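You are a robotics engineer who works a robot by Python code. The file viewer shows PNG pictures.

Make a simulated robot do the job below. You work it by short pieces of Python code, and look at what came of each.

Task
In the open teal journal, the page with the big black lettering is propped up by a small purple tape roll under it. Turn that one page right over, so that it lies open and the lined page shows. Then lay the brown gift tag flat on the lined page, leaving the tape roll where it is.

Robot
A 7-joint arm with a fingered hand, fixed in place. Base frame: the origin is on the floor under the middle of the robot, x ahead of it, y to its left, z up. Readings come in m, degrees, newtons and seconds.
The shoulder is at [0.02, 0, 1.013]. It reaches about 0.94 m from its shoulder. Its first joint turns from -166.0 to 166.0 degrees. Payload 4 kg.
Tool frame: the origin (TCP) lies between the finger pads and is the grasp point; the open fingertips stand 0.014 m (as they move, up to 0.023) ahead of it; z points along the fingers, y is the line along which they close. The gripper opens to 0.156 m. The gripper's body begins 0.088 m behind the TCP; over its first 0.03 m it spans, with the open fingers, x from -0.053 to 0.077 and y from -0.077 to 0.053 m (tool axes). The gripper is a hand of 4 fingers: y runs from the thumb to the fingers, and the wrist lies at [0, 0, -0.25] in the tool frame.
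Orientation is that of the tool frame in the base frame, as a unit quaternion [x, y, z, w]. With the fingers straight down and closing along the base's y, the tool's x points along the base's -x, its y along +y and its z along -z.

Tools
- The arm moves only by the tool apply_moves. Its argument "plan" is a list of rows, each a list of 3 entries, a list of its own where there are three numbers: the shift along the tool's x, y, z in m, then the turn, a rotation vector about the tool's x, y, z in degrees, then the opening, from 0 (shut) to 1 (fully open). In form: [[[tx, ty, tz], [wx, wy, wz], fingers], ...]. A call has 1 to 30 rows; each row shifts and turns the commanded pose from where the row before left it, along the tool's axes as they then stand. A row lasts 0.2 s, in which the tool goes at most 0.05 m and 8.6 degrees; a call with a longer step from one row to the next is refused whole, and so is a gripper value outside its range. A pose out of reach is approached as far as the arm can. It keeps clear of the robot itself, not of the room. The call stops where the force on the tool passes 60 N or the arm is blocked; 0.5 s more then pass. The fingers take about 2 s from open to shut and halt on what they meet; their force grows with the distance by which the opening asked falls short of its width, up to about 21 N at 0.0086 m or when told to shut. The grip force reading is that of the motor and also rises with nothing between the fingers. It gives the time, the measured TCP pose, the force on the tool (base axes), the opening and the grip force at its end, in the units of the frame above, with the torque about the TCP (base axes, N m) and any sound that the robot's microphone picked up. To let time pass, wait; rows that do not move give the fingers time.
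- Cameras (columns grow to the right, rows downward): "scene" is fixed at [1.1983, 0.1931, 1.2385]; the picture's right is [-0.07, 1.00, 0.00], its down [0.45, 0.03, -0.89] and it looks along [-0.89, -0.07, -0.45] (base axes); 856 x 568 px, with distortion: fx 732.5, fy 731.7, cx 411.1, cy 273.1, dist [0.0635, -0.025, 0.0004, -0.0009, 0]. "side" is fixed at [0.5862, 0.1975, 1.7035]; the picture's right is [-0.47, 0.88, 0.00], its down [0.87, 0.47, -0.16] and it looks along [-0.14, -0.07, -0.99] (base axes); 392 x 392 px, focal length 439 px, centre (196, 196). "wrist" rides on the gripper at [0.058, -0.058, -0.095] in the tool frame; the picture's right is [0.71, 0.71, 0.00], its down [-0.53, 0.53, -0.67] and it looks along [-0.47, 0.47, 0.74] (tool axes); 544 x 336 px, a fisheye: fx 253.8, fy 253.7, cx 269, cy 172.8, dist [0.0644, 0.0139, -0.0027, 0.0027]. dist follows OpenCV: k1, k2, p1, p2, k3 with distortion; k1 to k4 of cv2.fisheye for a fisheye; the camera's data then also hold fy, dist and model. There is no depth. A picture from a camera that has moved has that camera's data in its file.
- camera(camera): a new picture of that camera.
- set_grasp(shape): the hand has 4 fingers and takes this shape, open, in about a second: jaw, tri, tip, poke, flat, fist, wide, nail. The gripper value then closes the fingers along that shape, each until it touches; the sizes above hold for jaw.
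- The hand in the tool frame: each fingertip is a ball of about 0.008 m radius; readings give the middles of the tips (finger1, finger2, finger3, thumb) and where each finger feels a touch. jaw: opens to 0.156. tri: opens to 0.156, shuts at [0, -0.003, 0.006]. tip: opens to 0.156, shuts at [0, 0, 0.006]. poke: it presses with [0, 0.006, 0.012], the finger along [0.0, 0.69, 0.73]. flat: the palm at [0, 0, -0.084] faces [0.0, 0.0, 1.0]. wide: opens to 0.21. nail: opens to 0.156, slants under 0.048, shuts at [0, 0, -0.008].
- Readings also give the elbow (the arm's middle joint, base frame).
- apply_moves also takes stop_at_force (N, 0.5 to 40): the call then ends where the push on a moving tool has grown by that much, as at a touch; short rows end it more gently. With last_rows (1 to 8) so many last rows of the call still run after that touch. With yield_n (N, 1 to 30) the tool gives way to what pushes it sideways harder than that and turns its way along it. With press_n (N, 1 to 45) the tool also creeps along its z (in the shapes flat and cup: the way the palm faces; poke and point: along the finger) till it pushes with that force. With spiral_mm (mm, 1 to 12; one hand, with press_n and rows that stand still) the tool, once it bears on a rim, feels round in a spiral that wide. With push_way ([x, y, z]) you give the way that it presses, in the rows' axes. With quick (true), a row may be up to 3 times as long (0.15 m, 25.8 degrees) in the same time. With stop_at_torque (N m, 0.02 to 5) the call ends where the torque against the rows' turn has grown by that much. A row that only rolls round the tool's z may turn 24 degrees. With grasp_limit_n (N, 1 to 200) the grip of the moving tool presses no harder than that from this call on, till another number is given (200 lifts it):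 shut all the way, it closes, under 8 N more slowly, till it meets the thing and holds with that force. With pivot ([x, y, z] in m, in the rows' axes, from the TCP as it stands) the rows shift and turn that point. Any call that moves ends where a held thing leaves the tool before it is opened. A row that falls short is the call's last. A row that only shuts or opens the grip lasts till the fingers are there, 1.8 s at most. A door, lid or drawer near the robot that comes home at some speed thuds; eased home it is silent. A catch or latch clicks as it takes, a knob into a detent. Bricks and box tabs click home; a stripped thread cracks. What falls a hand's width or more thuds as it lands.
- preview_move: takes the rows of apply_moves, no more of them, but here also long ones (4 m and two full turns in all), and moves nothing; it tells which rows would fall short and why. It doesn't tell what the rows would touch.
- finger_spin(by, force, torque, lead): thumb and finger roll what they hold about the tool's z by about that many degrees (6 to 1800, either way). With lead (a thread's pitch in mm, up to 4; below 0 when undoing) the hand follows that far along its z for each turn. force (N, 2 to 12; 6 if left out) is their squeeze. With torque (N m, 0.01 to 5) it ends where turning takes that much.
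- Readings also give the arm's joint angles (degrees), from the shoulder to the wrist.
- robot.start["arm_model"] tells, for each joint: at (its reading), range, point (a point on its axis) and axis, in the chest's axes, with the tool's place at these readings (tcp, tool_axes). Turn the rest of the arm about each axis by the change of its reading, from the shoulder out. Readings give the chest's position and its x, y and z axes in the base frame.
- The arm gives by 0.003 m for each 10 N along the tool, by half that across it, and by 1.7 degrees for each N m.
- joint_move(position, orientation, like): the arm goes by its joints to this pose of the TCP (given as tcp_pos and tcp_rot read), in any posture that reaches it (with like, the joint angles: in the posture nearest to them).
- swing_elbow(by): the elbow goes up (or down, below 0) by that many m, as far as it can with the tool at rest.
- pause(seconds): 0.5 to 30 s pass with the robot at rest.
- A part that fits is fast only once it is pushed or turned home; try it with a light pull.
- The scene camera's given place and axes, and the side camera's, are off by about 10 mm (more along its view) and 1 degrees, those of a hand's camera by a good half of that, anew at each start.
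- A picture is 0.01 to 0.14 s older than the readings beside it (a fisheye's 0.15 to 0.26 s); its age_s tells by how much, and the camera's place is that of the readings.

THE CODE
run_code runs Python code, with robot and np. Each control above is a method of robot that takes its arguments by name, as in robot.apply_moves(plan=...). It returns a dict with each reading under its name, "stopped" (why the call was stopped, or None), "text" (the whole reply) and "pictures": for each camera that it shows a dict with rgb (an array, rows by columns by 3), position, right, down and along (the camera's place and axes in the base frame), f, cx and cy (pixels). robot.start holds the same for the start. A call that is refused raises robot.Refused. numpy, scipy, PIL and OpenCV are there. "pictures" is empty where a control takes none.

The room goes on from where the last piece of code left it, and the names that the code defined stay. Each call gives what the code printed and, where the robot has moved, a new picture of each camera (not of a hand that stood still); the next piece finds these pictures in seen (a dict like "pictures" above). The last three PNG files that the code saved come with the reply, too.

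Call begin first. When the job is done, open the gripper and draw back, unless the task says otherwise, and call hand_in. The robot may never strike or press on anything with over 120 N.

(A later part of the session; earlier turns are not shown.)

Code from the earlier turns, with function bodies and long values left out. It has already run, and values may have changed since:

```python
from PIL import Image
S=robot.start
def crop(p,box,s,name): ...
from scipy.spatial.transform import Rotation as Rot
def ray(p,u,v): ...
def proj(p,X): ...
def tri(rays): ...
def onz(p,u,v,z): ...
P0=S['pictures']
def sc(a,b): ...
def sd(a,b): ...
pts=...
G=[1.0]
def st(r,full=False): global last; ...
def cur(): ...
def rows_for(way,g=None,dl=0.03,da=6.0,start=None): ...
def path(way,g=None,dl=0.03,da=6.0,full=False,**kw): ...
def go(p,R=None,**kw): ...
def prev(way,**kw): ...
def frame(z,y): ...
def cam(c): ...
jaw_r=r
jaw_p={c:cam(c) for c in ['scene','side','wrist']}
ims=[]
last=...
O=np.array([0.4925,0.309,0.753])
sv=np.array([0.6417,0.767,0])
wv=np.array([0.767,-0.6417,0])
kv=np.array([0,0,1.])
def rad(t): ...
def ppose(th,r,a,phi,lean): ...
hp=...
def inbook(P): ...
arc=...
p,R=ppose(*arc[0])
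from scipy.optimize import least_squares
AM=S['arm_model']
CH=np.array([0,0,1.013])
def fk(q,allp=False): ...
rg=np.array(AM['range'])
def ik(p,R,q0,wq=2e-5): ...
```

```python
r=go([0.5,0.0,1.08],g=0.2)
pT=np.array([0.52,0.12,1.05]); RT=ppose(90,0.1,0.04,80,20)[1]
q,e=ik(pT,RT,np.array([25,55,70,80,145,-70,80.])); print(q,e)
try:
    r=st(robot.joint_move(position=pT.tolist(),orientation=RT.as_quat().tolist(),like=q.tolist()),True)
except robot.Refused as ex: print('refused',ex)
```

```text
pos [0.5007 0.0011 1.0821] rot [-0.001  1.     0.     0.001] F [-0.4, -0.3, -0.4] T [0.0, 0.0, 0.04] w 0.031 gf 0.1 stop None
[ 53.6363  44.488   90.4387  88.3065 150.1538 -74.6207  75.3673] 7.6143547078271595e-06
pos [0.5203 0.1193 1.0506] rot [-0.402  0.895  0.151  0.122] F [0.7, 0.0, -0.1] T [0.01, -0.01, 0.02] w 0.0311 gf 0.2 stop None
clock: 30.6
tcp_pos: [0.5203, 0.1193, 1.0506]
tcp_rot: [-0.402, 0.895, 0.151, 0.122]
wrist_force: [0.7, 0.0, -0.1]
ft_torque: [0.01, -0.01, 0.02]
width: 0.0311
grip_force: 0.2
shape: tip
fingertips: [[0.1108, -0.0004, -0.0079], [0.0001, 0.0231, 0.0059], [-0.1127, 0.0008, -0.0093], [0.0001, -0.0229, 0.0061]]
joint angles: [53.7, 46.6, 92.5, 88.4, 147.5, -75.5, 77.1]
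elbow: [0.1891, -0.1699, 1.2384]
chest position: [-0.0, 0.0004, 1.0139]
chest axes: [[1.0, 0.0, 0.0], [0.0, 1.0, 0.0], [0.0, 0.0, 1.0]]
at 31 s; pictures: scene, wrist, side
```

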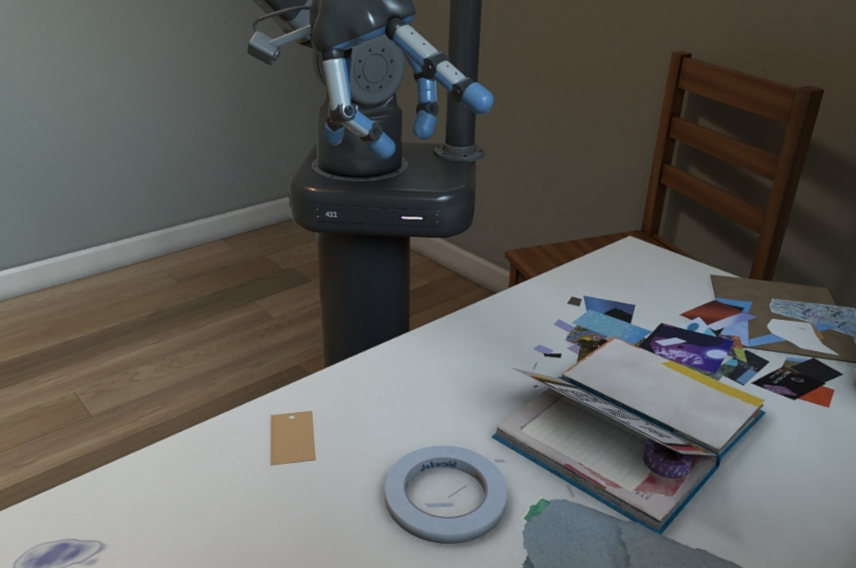

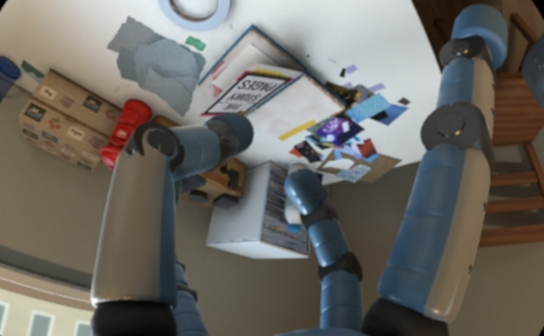

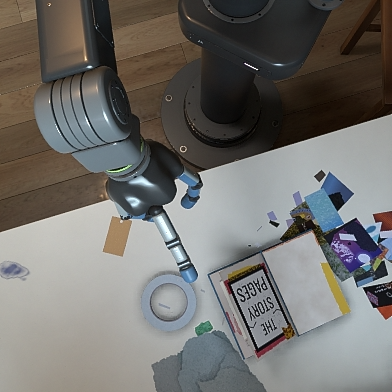

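```python
from PIL import ImageDraw
p,R=ppose(*arc[0])
prev([(p+[0,0,0.06],R)]+[ppose(*a) for a in arc])
r=go(p+[0,0,0.05],R,full=True)
def tipsW():
    p,R=cur(); return p+R.apply(np.array(last['fingertips']))
def overlay(c,P,box,s,name,pic=None):
    pic=pic or cam(c)
    im=Image.fromarray(pic['rgb']).crop(box); im=im.resize((im.width*s,im.height*s),Image.LANCZOS)
    d=ImageDraw.Draw(im)
    if P is not None:
        for u,v in proj(pic,P):
            x=(u+.5-box[0])*s;y=(v+.5-box[1])*s; d.ellipse([x-4,y-4,x+4,y+4],fill='red')
    im.save(name); return pic
T=tipsW(); print(T)
overlay('scene',T,(330,180,730,480),3,'a.png'); overlay('side',T,(150,200,350,380),5,'b.png');
```

```text
every row is in reach
fingertips at the last pose, as now bent (base frame): [[0.332, 0.349, 0.788], [0.386, 0.449, 0.778], [0.447, 0.539, 0.821], [0.411, 0.429, 0.81]]
pos [0.6237 0.2464 0.8878] rot [-0.343  0.868  0.359  0.011] F [-0.1, -0.7, 0.3] T [0.03, 0.01, -0.04] w 0.0311 gf 0.0 stop None
clock: 32.9
tcp_pos: [0.6237, 0.2464, 0.8878]
tcp_rot: [-0.343, 0.868, 0.359, 0.011]
wrist_force: [-0.1, -0.7, 0.3]
ft_torque: [0.03, 0.01, -0.04]
width: 0.0311
grip_force: 0.0
shape: tip
fingertips: [[0.1108, -0.0004, -0.0079], [0.0001, 0.0231, 0.0059], [-0.1127, 0.0008, -0.0093], [0.0001, -0.0229, 0.0061]]
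joint angles: [14.7, 80.4, 80.1, 42.8, 145.6, -85.4, 72.6]
elbow: [0.343, -0.0479, 1.061]
joints allow a turn about the tool's z of: [100.0, -250.0]
chest position: [-0.0, 0.0004, 1.0139]
chest axes: [[1.0, 0.0, 0.0], [0.0, 1.0, 0.0], [0.0, 0.0, 1.0]]
[[0.541  0.1761 0.864 ]
 [0.6083 0.2618 0.8976]
 [0.7115 0.3072 0.9251]
 [0.6361 0.2386 0.8691]]
at 33 s; pictures: scene, wrist, side, a.png, b.png
```

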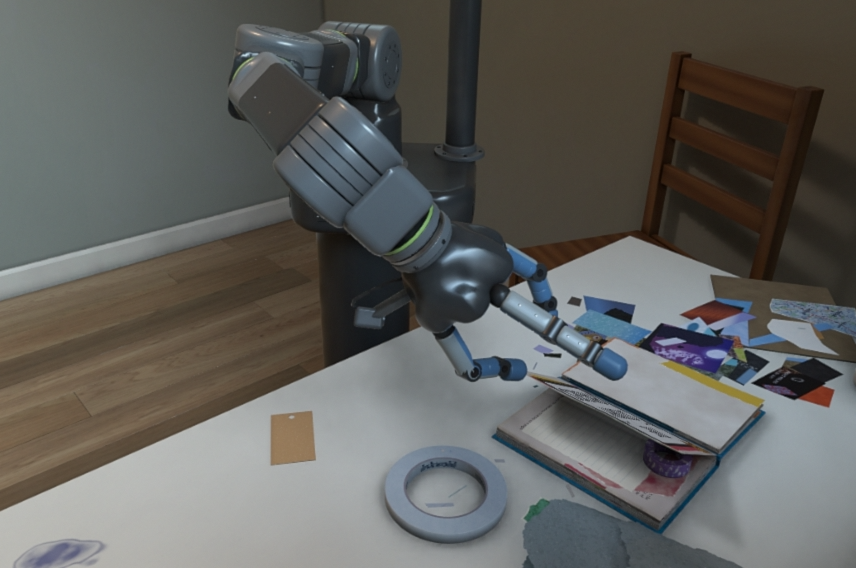

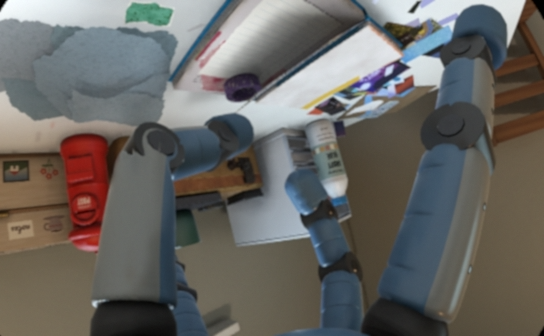

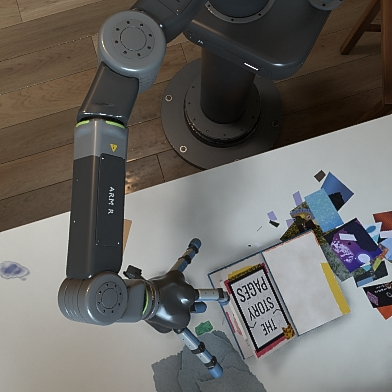

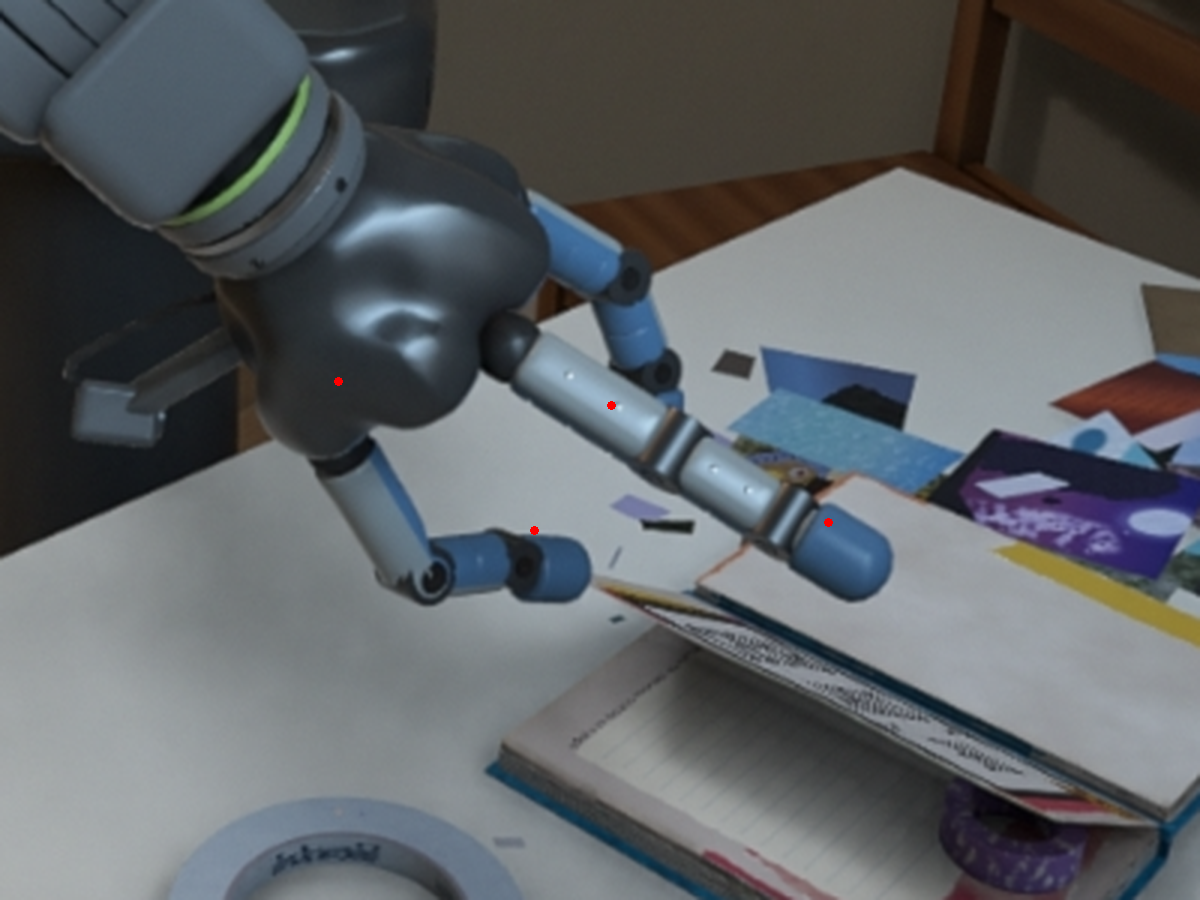

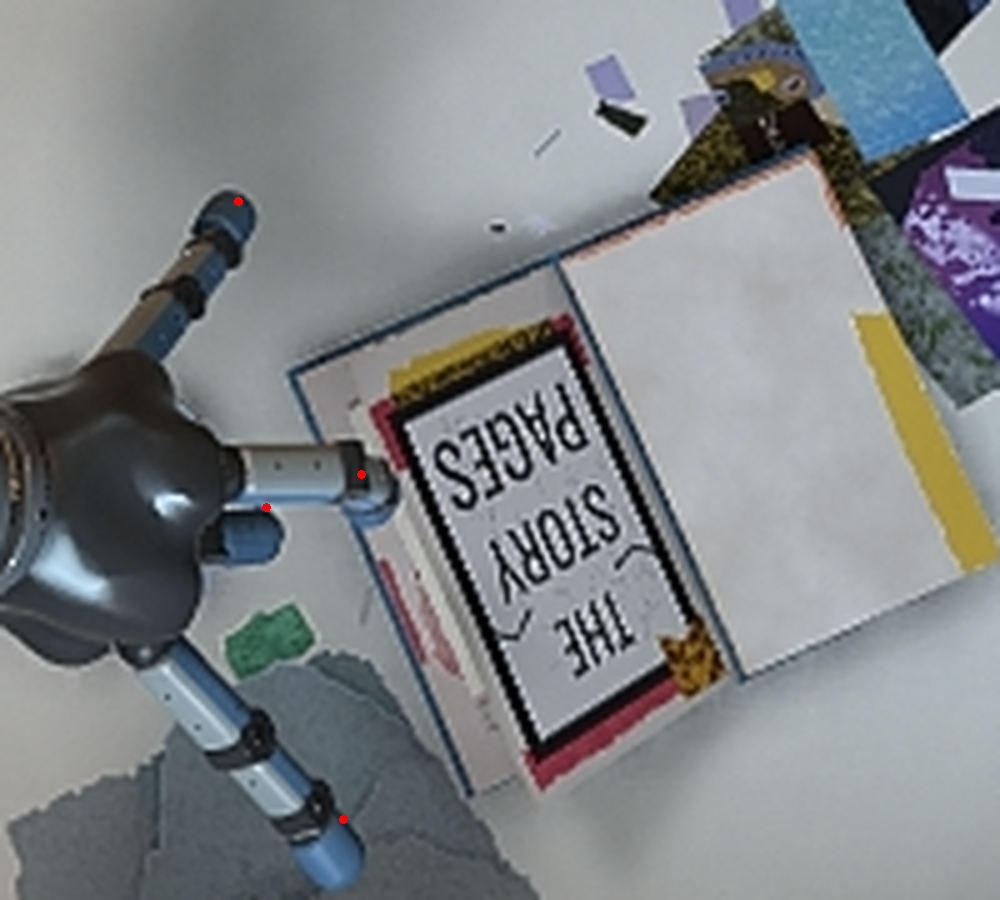

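```python
poseC=(dict(last),dict(seen))
def tipsOf(r): return np.array(r['tcp_pos'])+Rot.from_quat(r['tcp_rot']).apply(np.array(r['fingertips']))
overlay('scene',tipsOf(S),(70,40,290,150),5,'a.png',P0['scene']); overlay('side',tipsOf(S),(0,0,140,150),6,'b.png',P0['side'])
overlay('side',tipsOf(jaw_r),(50,160,170,260),8,'c.png',jaw_p['side']);
```

```text
at 33 s; pictures: a.png, b.png, c.png
```

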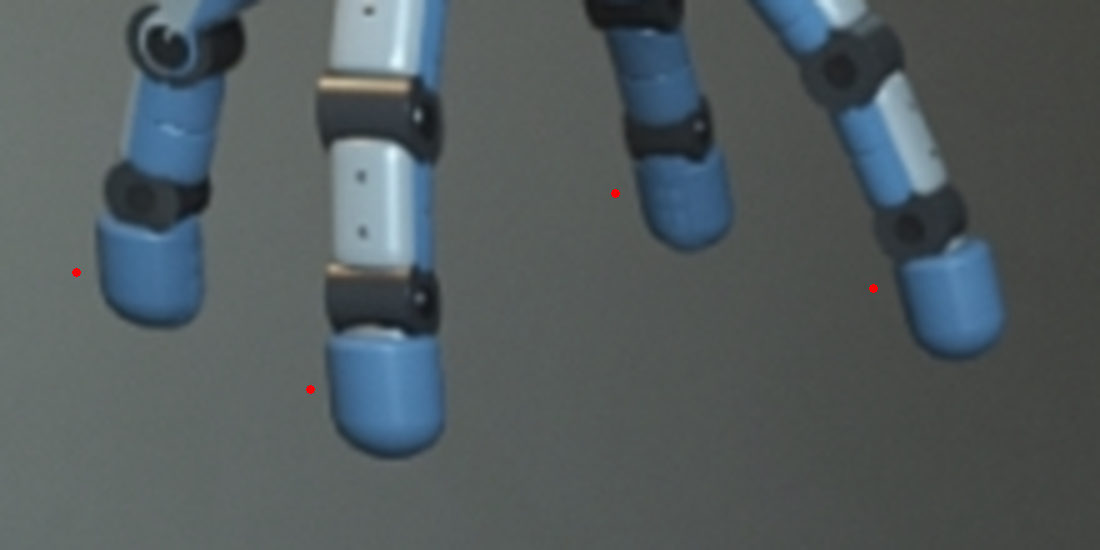

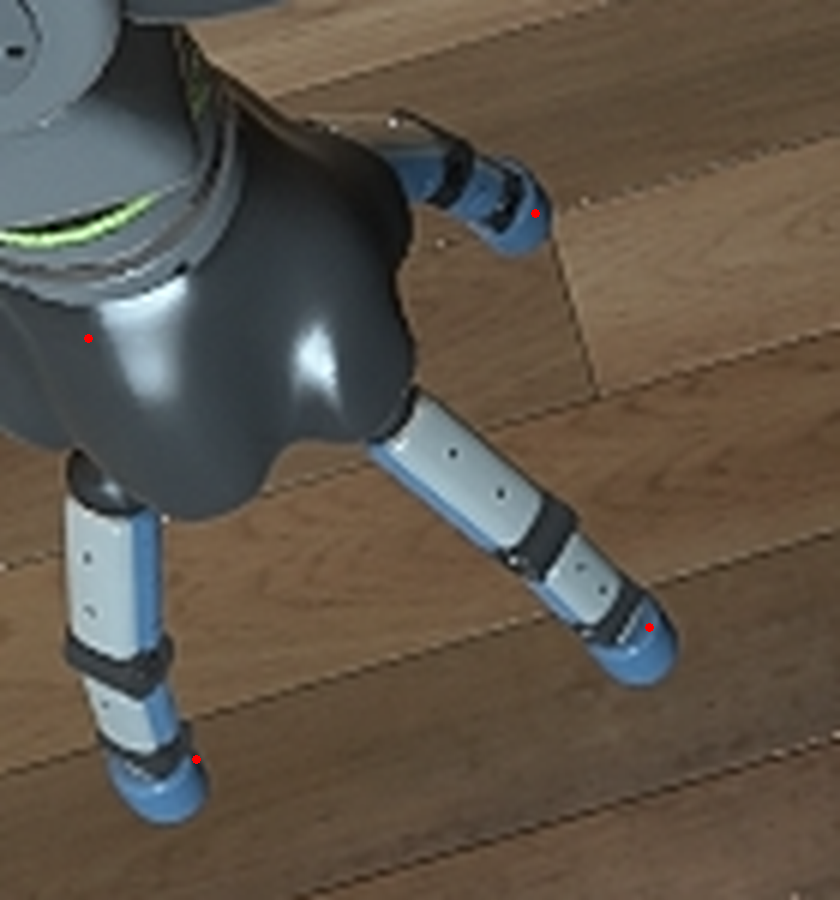

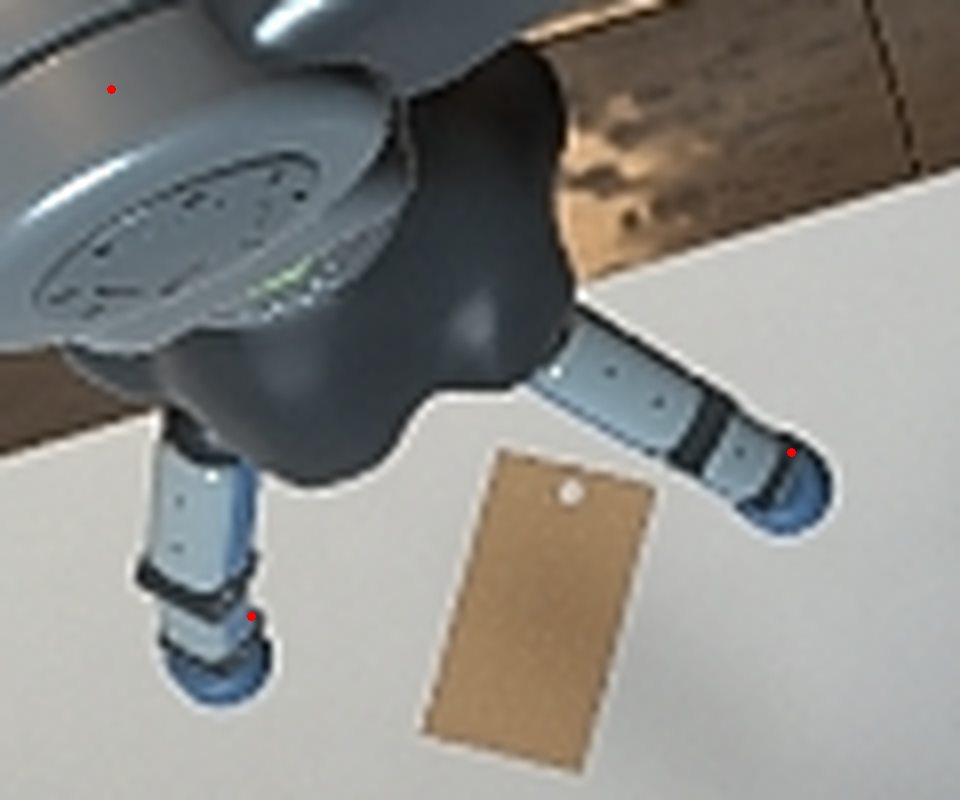

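```python
def px(box,s,a,b): return (box[0]+a/s-.5,box[1]+b/s-.5)
TS=tipsOf(S);TJ=tipsOf(jaw_r);TC=tipsOf(poseC[0])
obs={'scene':[(TS[0],px((70,40),5,689,208)),(TS[1],px((70,40),5,956,313)),(TS[2],px((70,40),5,390,406)),(TS[3],px((70,40),5,155,281)),
 (TJ[3],(189.5,233.5)),(TJ[2],(251.8,277.8)),(TJ[1],(363.8,242.2)),(TJ[0],(295.5,205.5)),(TC[2],(616.2,368.5)),(TC[3],(516.8,368.8))],
 'side':[(TS[0],px((0,0),6,517,220)),(TS[1],px((0,0),6,640,649)),(TS[2],px((0,0),6,166,786)),(TJ[1],px((50,160),8,787,488)),(TJ[2],px((50,160),8,223,660)),
 (TC[0],(195.5,242.5)),(TC[1],(223.9,299.5)),(TC[2],(216.1,371.5)),(TC[3],(200.5,306.9))]}
for i,(a,b) in enumerate([((249,202),(328,192)),((577,167),(568,248)),((607,560),(455,682)),((246,603),(210,620))]):
    pts['tag%d'%(i+1)]=(px((240,390),8,*a),px((85,200),12,*b))
def adj(p,x):
    q=dict(p);R=Rot.from_rotvec(x[3:6]);q['position']=np.array(p['position'])+x[:3]
    for k in ['right','down','along']: q[k]=R.apply(p[k])
    return q
names=list(pts)
def res(x):
    c={'scene':adj(P0['scene'],x[:6]),'side':adj(P0['side'],x[6:12])};r=[]
    for k in c:
        r+=list((proj(c[k],np.array([o[0] for o in obs[k]]))-np.array([o[1] for o in obs[k]])).ravel()/1.0)
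    X=x[12:].reshape(-1,3)
    r+=list((proj(c['scene'],X)-np.array([pts[n][0] for n in names])).ravel()/0.6)
    r+=list((proj(c['side'],X)-np.array([pts[n][1] for n in names])).ravel()/0.6)
    r+=list(x[:12]/np.array([.01,.01,.01,.017,.017,.017]*2))
    return np.array(r)
X0=np.array([tri([ray(P0['scene'],*pts[n][0]),ray(P0['side'],*pts[n][1])])[0] for n in names])
s=least_squares(res,np.r_[np.zeros(12),X0.ravel()],loss='soft_l1'); print(s.x[:12]); print(res(s.x).round(1))
CAL={'scene':s.x[:6],'side':s.x[6:12]}
PT=dict(zip(names,s.x[12:].reshape(-1,3)))
for n in names: print(n,PT[n])
```

```text
[-0.0003 -0.0092  0.0091  0.0193  0.0003  0.0128 -0.0044 -0.0101 -0.0113
  0.0097  0.0064 -0.0025]
[ 0.5 -0.2 -1.3 -0.4  0.6 -0.5  0.7 -0.7  0.2  1.  -0.5  1.4 -2.3  0.9
  0.4  0.9  0.2 -0.3  0.1 -1.8 -0.2  0.3 -1.1 -0.6  0.6 -0.9 -1.5  0.3
  0.1 -0.1  0.2  2.  -3.   0.8  1.5 -0.7  1.  -0.1  0.4  0.  -0.3  0.
 -0.1 -0.   0.4 -0.  -0.3  0.   0.2 -0.   0.2 -0.  -0.6  0.  -0.1 -0.
  0.1  0.   0.1  0.  -0.2 -0.  -0.7 -0.4  0.8  0.5  0.2  0.1 -1.  -0.6
  0.4  0.3 -0.3 -0.3 -0.4 -0.3  1.5  0.6  0.1  0.1 -0.1 -0.1 -0.2 -0.1
  0.4  0.2 -0.  -0.9  0.9  1.1  0.   0.8 -0.4 -1.  -1.1  0.6  0.4 -0.1]
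coverNear [0.5788 0.2251 0.7411]
coverFar [0.6959 0.3732 0.7439]
pageNear [0.5642 0.2401 0.8197]
pageFar [0.6771 0.3808 0.8194]
leftNear [0.3911 0.3793 0.7584]
leftFar [0.5061 0.5207 0.761 ]
spineFar [0.6016 0.4461 0.7607]
spineNear [0.4835 0.3045 0.7602]
tag1 [ 0.5652 -0.0164  0.738 ]
tag2 [0.5536 0.0267 0.7386]
tag3 [0.6312 0.047  0.7385]
tag4 [0.6421 0.0035 0.7373]
at 33 s; pictures: none, as the robot has not moved
```

```python
O=np.array([0.4835,0.3045,0.758])
_cam=cam
def cam(c):
    p=robot.camera(camera=c)['pictures'][c]
    return adj(p,CAL[c]) if c in CAL else p
r=go(*ppose(31,0.145,0.04,52,20),dl=0.015)
T=tipsW(); print(inbook(T))
edge=np.array([O+a*sv+0.1205*rad(31) for a in (0,0.04,0.185)])
overlay('scene',np.r_[T,edge],(400,270,730,520),4,'a.png'); overlay('side',np.r_[T,edge],(150,200,350,380),5,'b.png'); overlay('wrist',np.r_[T,edge],(100,0,440,260),4,'c.png');
```

```text
pos [0.6063 0.2541 0.8388] rot [-0.342  0.869  0.358  0.011] F [0.2, -0.3, 0.2] T [0.04, 0.0, -0.01] w 0.0311 gf 0.0 stop None
[[ 0.108  -0.0668  0.0572]
 [ 0.1049  0.0422  0.0906]
 [ 0.1551  0.1431  0.1179]
 [ 0.1411  0.042   0.0622]]
at 34 s; pictures: scene, wrist, side, a.png, b.png, c.png
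```

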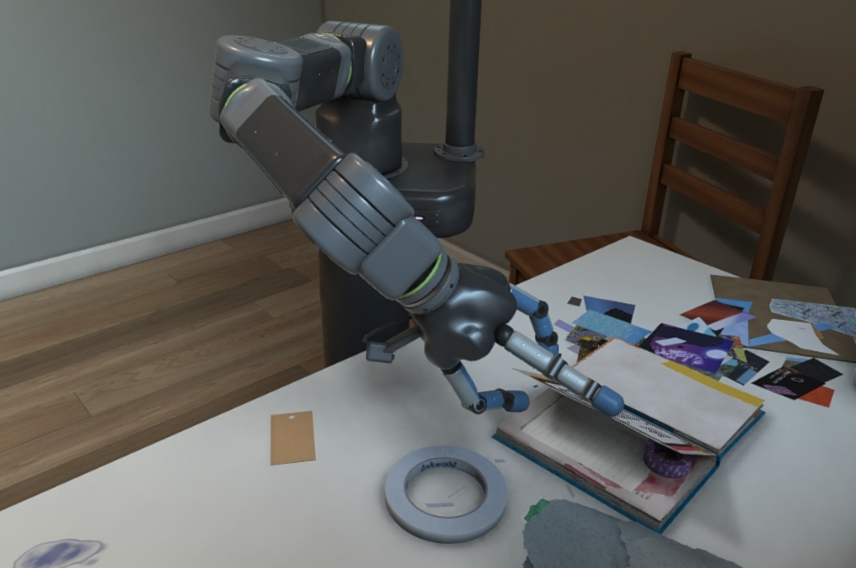

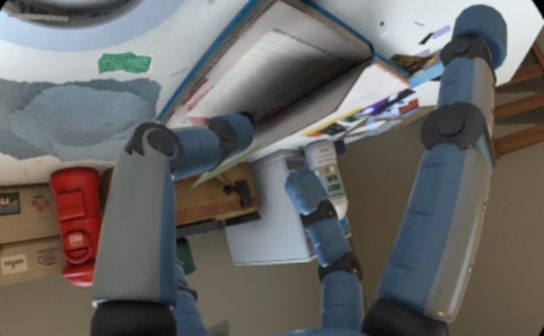

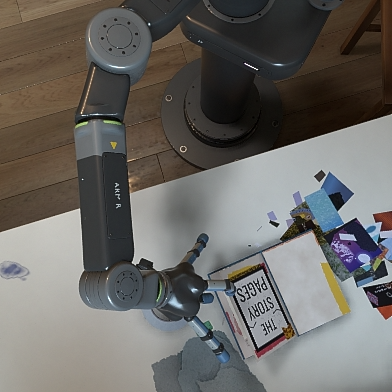

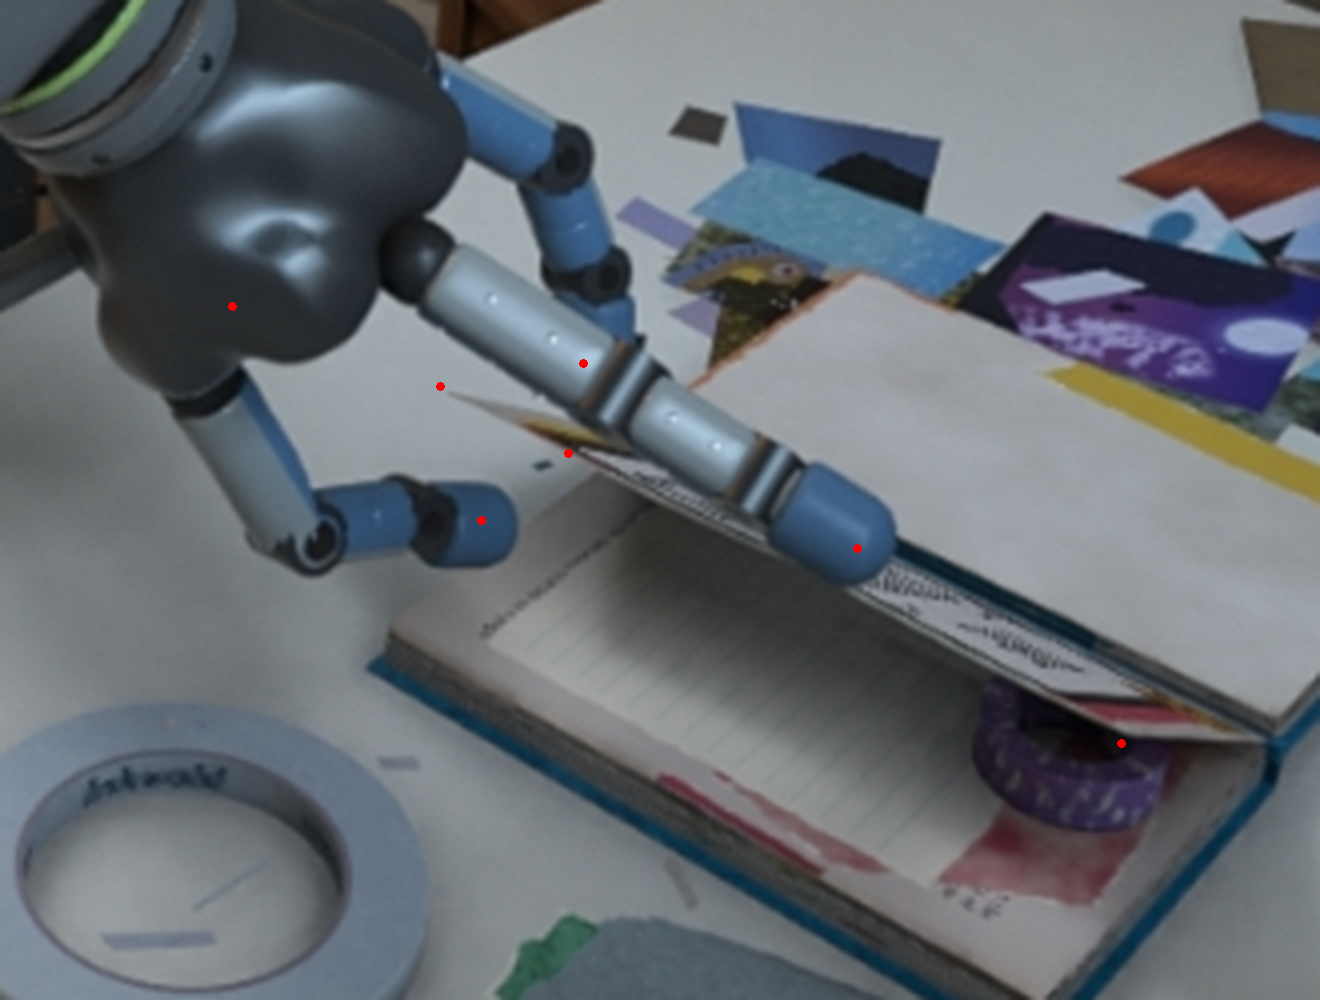

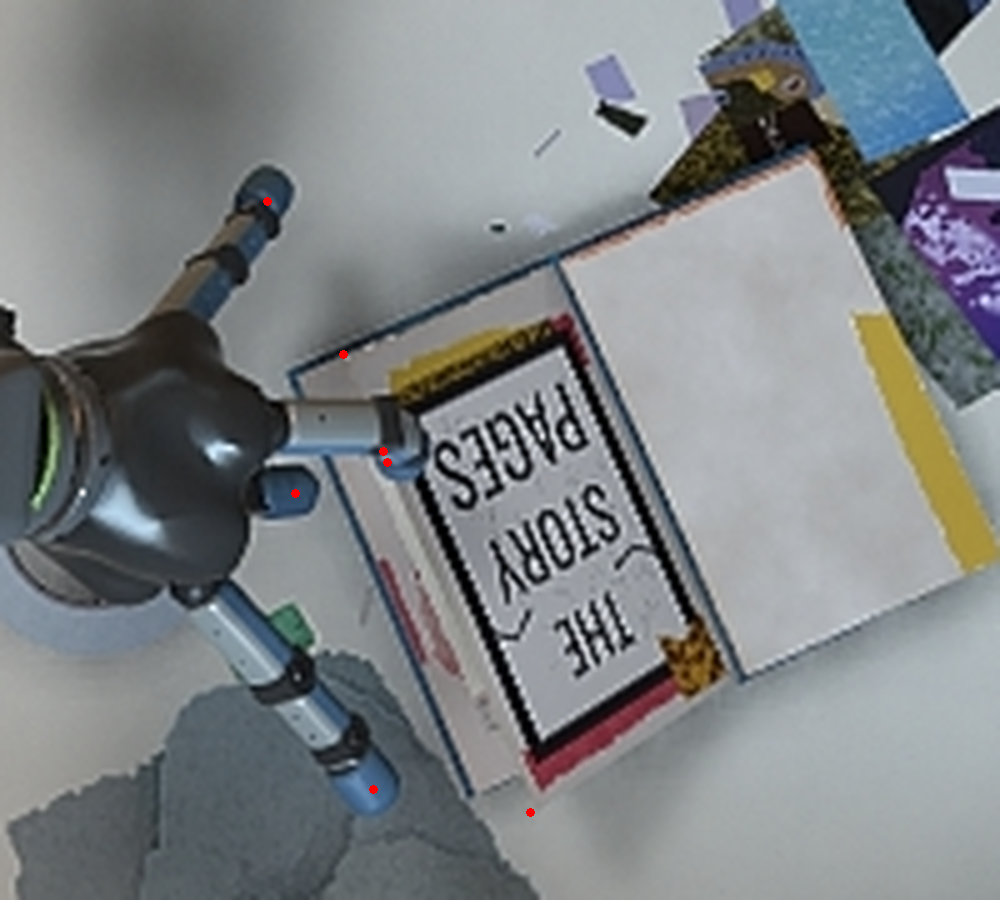

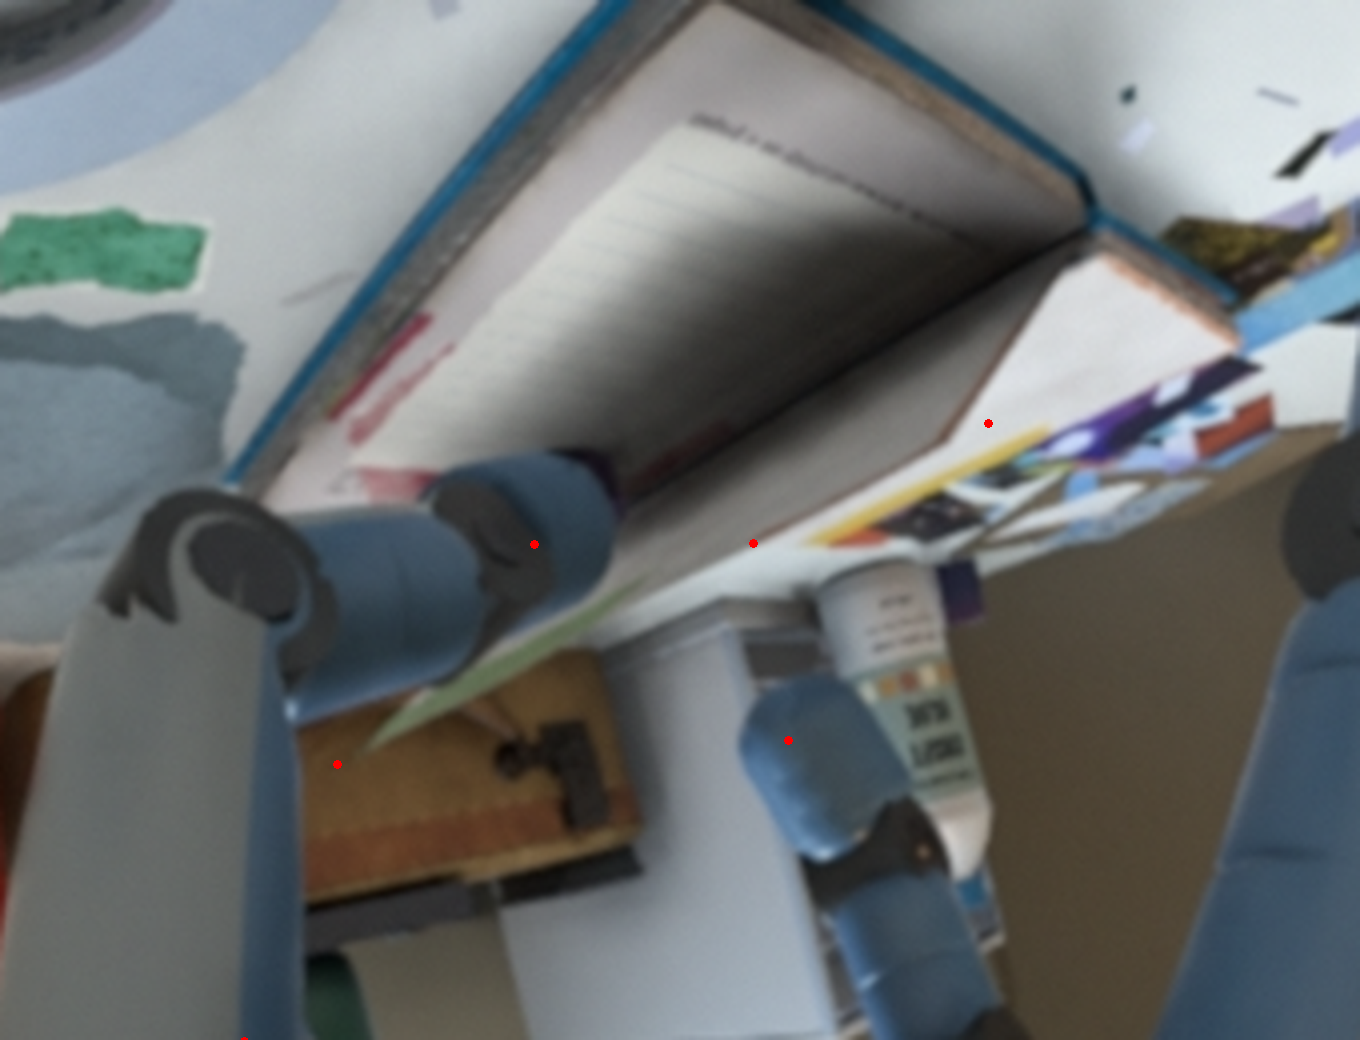

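```python
r=go(*ppose(31,0.092,0.04,52,20),dl=0.008)
G[0]=0.09
r=st(robot.apply_moves(plan=[[[0,0,0],[0,0,0],G[0]]]*3),True)
T=tipsW(); print(inbook(T))
overlay('scene',np.r_[T,edge],(400,270,730,520),4,'a.png'); overlay('wrist',np.r_[T,edge],(100,0,440,260),3,'c.png');
```

```text
pos [0.5712 0.2801 0.808 ] rot [-0.343  0.866  0.364  0.012] F [-0.1, -0.3, -0.4] T [0.01, -0.01, -0.06] w 0.0311 gf 0.0 stop None
pos [0.5714 0.2801 0.8083] rot [-0.344  0.866  0.362  0.016] F [-0.2, 0.5, -0.1] T [-0.02, 0.01, 0.0] w 0.0141 gf 0.0 stop None
clock: 38.3
tcp_pos: [0.5714, 0.2801, 0.8083]
tcp_rot: [-0.344, 0.866, 0.362, 0.016]
wrist_force: [-0.2, 0.5, -0.1]
mean force: [0.04, 0.19, 0.21]
ft_torque: [-0.02, 0.01, 0.0]
width: 0.0141
grip_force: 0.0
shape: tip
fingertips: [[0.1149, -0.0003, -0.011], [-0.0002, 0.0151, 0.0063], [-0.1146, 0.0004, -0.0113], [0.0011, -0.0147, 0.0062]]
joint angles: [22.9, 83.7, 77.6, 66.2, 143.0, -68.3, 76.9]
elbow: [0.3316, -0.0931, 1.0399]
joints allow a turn about the tool's z of: [100.0, -260.0]
chest position: [-0.0, 0.0004, 1.0139]
chest axes: [[1.0, 0.0, 0.0], [0.0, 1.0, 0.0], [0.0, 0.0, 1.0]]
[[ 0.0656 -0.0739  0.0264]
 [ 0.0676  0.04    0.055 ]
 [ 0.1134  0.1412  0.0906]
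 [ 0.0908  0.0389  0.0364]]
at 38 s; pictures: scene, wrist, side, a.png, c.png
```

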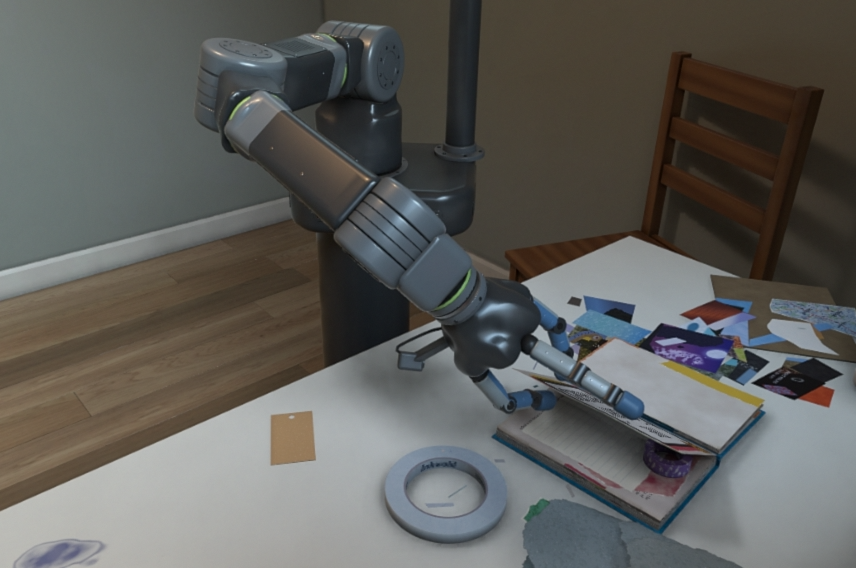

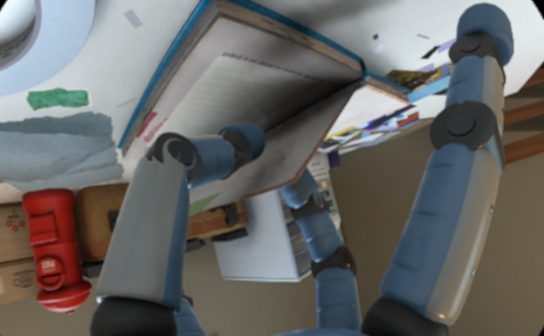

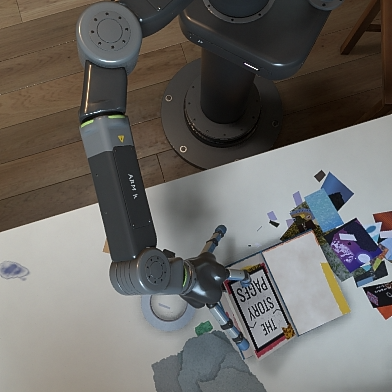

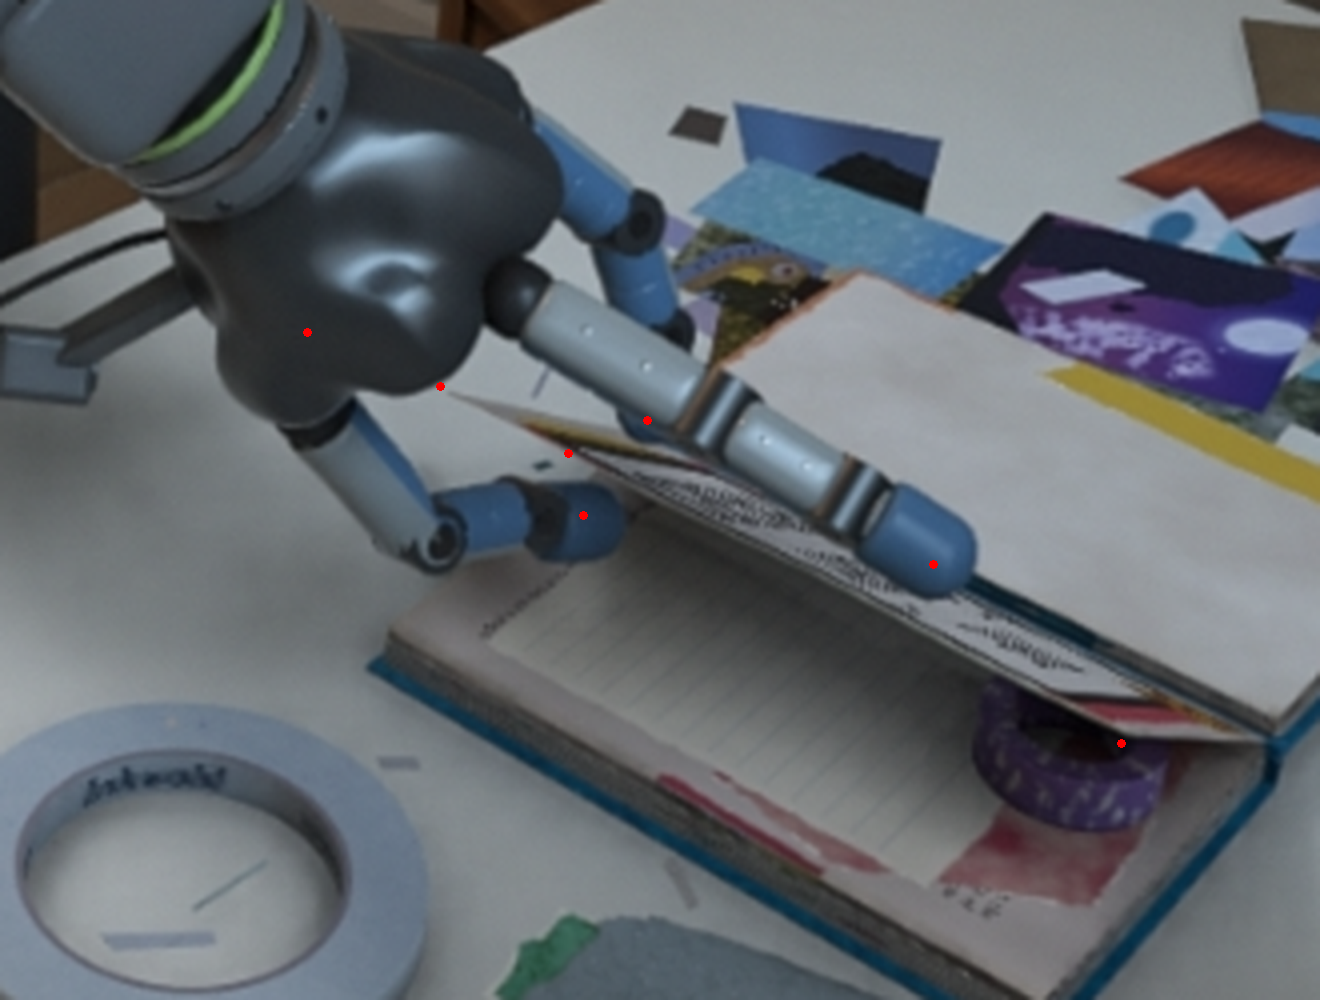

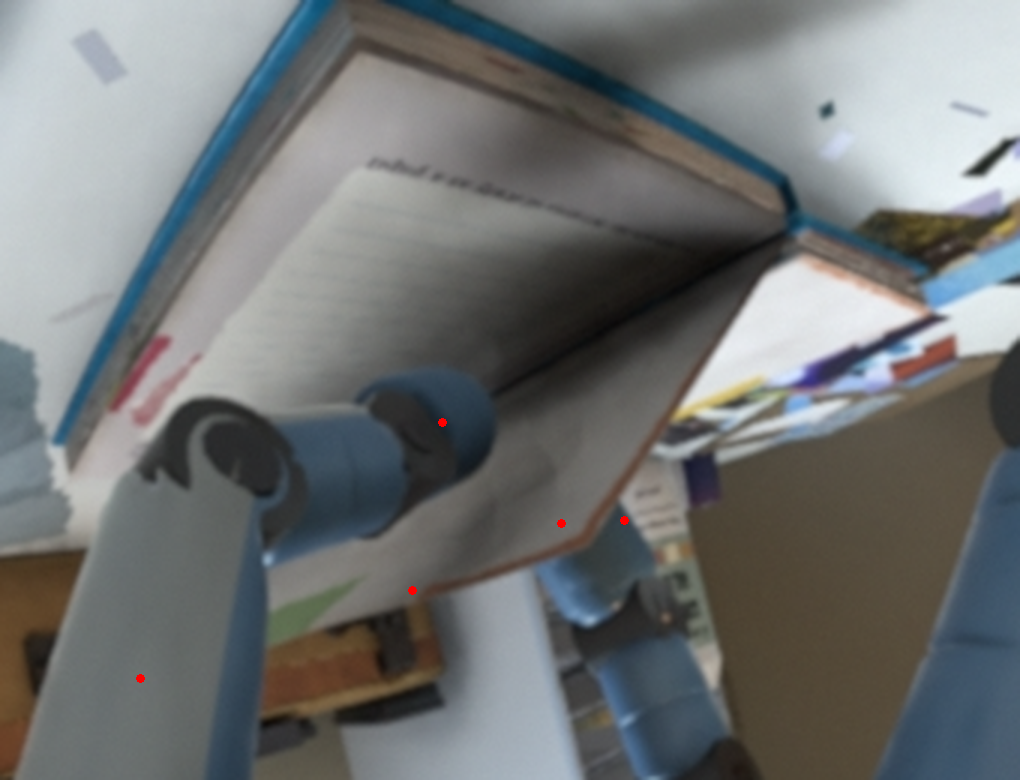

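```python
def phi(th): return np.interp(th,[31,90,162],[52,90,138])
def lean(th): return np.interp(th,[31,120,162],[20,20,16])
r=path([ppose(t,0.092,0.04,phi(t),lean(t)) for t in np.arange(34,80,3.0)],full=True,stop_at_force=4)
T=tipsW(); print(inbook(T))
overlay('scene',T,(440,240,800,540),3,'a.png');
```

```text
pos [0.5228 0.3241 0.8548] rot [-0.405  0.895  0.132  0.131] F [-0.3, -0.1, 0.3] T [-0.03, -0.01, 0.01] w 0.0141 gf 0.0 stop None
clock: 42.1
tcp_pos: [0.5228, 0.3241, 0.8548]
tcp_rot: [-0.405, 0.895, 0.132, 0.131]
wrist_force: [-0.3, -0.1, 0.3]
ft_torque: [-0.03, -0.01, 0.01]
width: 0.0141
grip_force: 0.0
shape: tip
fingertips: [[0.1149, -0.0003, -0.011], [-0.0002, 0.0151, 0.0063], [-0.1146, 0.0004, -0.0113], [0.0011, -0.0147, 0.0062]]
joint angles: [19.7, 58.7, 72.1, 92.4, 125.1, -52.3, 102.8]
elbow: [0.2964, -0.0613, 1.1721]
joints allow a turn about the tool's z of: [90.0, -280.0]
chest position: [-0.0, 0.0004, 1.0139]
chest axes: [[1.0, 0.0, 0.0], [0.0, 1.0, 0.0], [0.0, 0.0, 1.0]]
[[ 0.0139 -0.0714  0.0678]
 [ 0.0018  0.0426  0.093 ]
 [ 0.0238  0.1439  0.1465]
 [ 0.0313  0.0413  0.0887]]
at 42 s; pictures: scene, wrist, side, a.png
```

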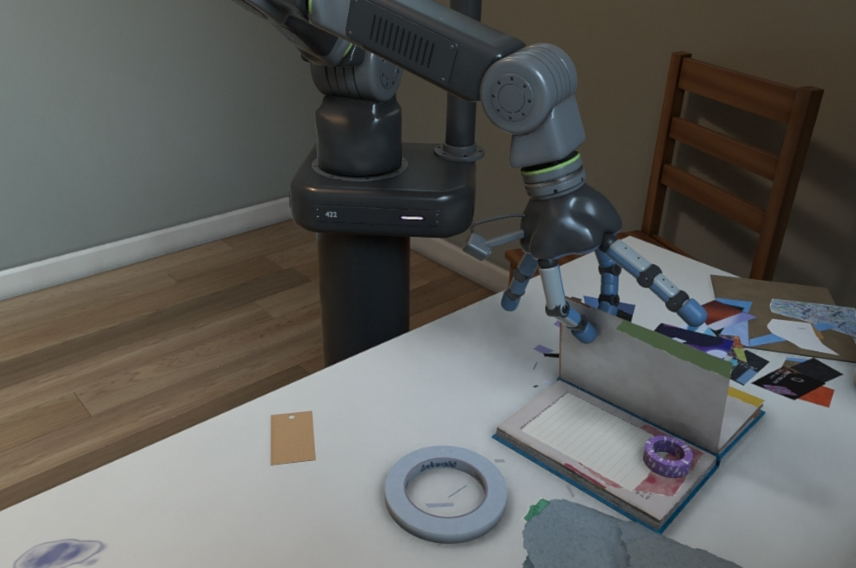

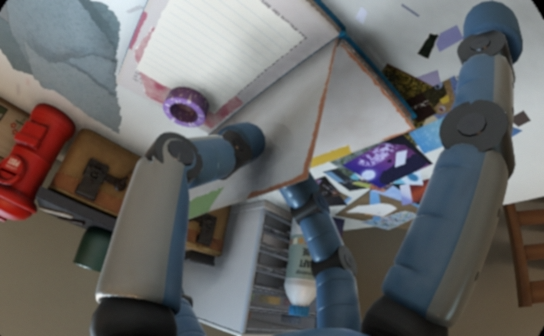

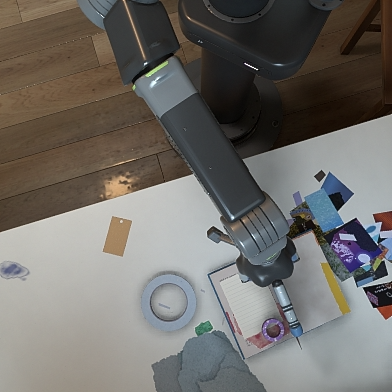

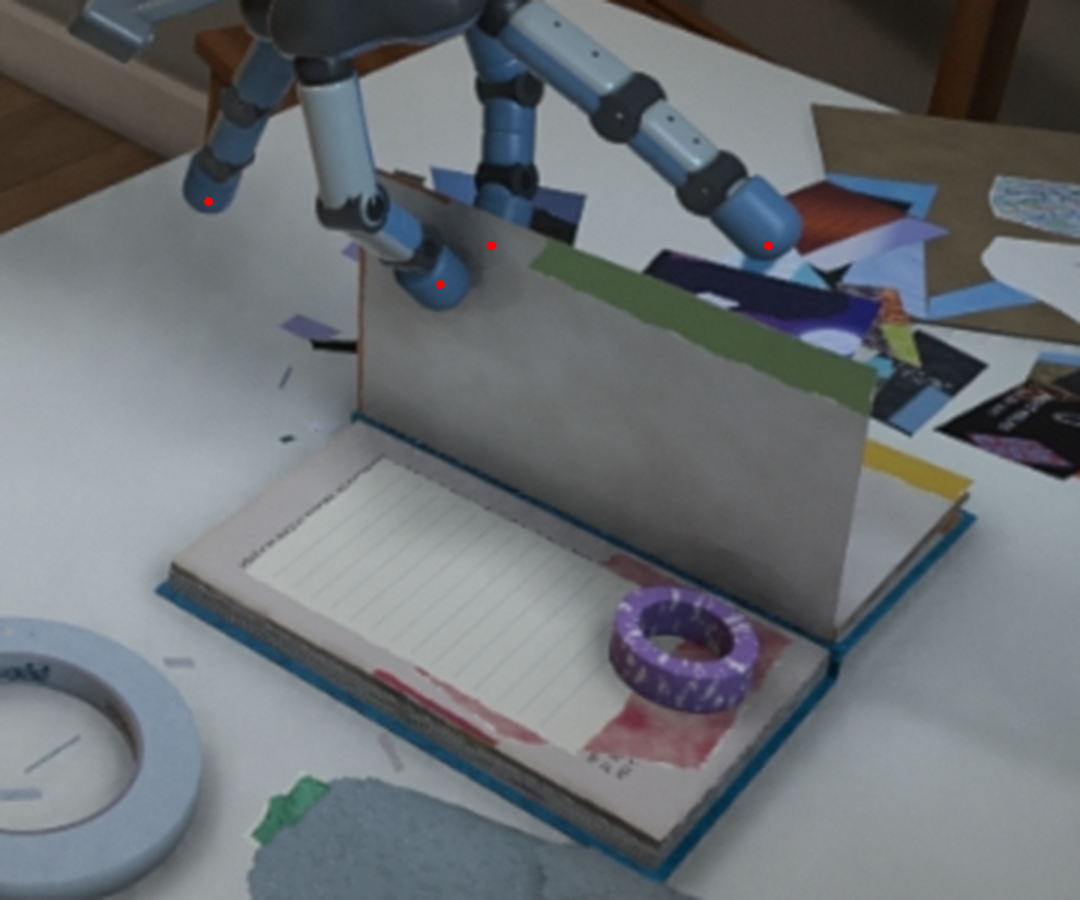

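```python
r=path([ppose(t,0.092,0.04,phi(t),lean(t)) for t in np.arange(82,158,3.0)],full=True,stop_at_force=4)
T=tipsW(); print(inbook(T))
overlay('scene',T,(440,200,856,540),3,'a.png');
```

```text
pos [0.4398 0.3888 0.7983] rot [-0.437  0.804 -0.287  0.281] F [-0.5, 0.4, 0.3] T [-0.01, -0.04, -0.01] w 0.0141 gf 0.0 stop None
clock: 48.0
tcp_pos: [0.4398, 0.3888, 0.7983]
tcp_rot: [-0.437, 0.804, -0.287, 0.281]
wrist_force: [-0.5, 0.4, 0.3]
ft_torque: [-0.01, -0.04, -0.01]
width: 0.0141
grip_force: 0.0
shape: tip
fingertips: [[0.1149, -0.0003, -0.011], [-0.0002, 0.0151, 0.0063], [-0.1146, 0.0004, -0.0113], [0.0011, -0.0147, 0.0062]]
joint angles: [-28.3, 52.2, 42.8, 98.6, 88.1, -74.5, 148.8]
elbow: [0.2496, 0.1518, 1.1892]
joints allow a turn about the tool's z of: [20.0, -320.0]
chest position: [-0.0, 0.0004, 1.0139]
chest axes: [[1.0, 0.0, 0.0], [0.0, 1.0, 0.0], [0.0, 0.0, 1.0]]
[[-0.0716 -0.0766  0.0248]
 [-0.094   0.0386  0.0254]
 [-0.1188  0.1432  0.0707]
 [-0.0728  0.0373  0.0463]]
at 48 s; pictures: scene, wrist, side, a.png
```

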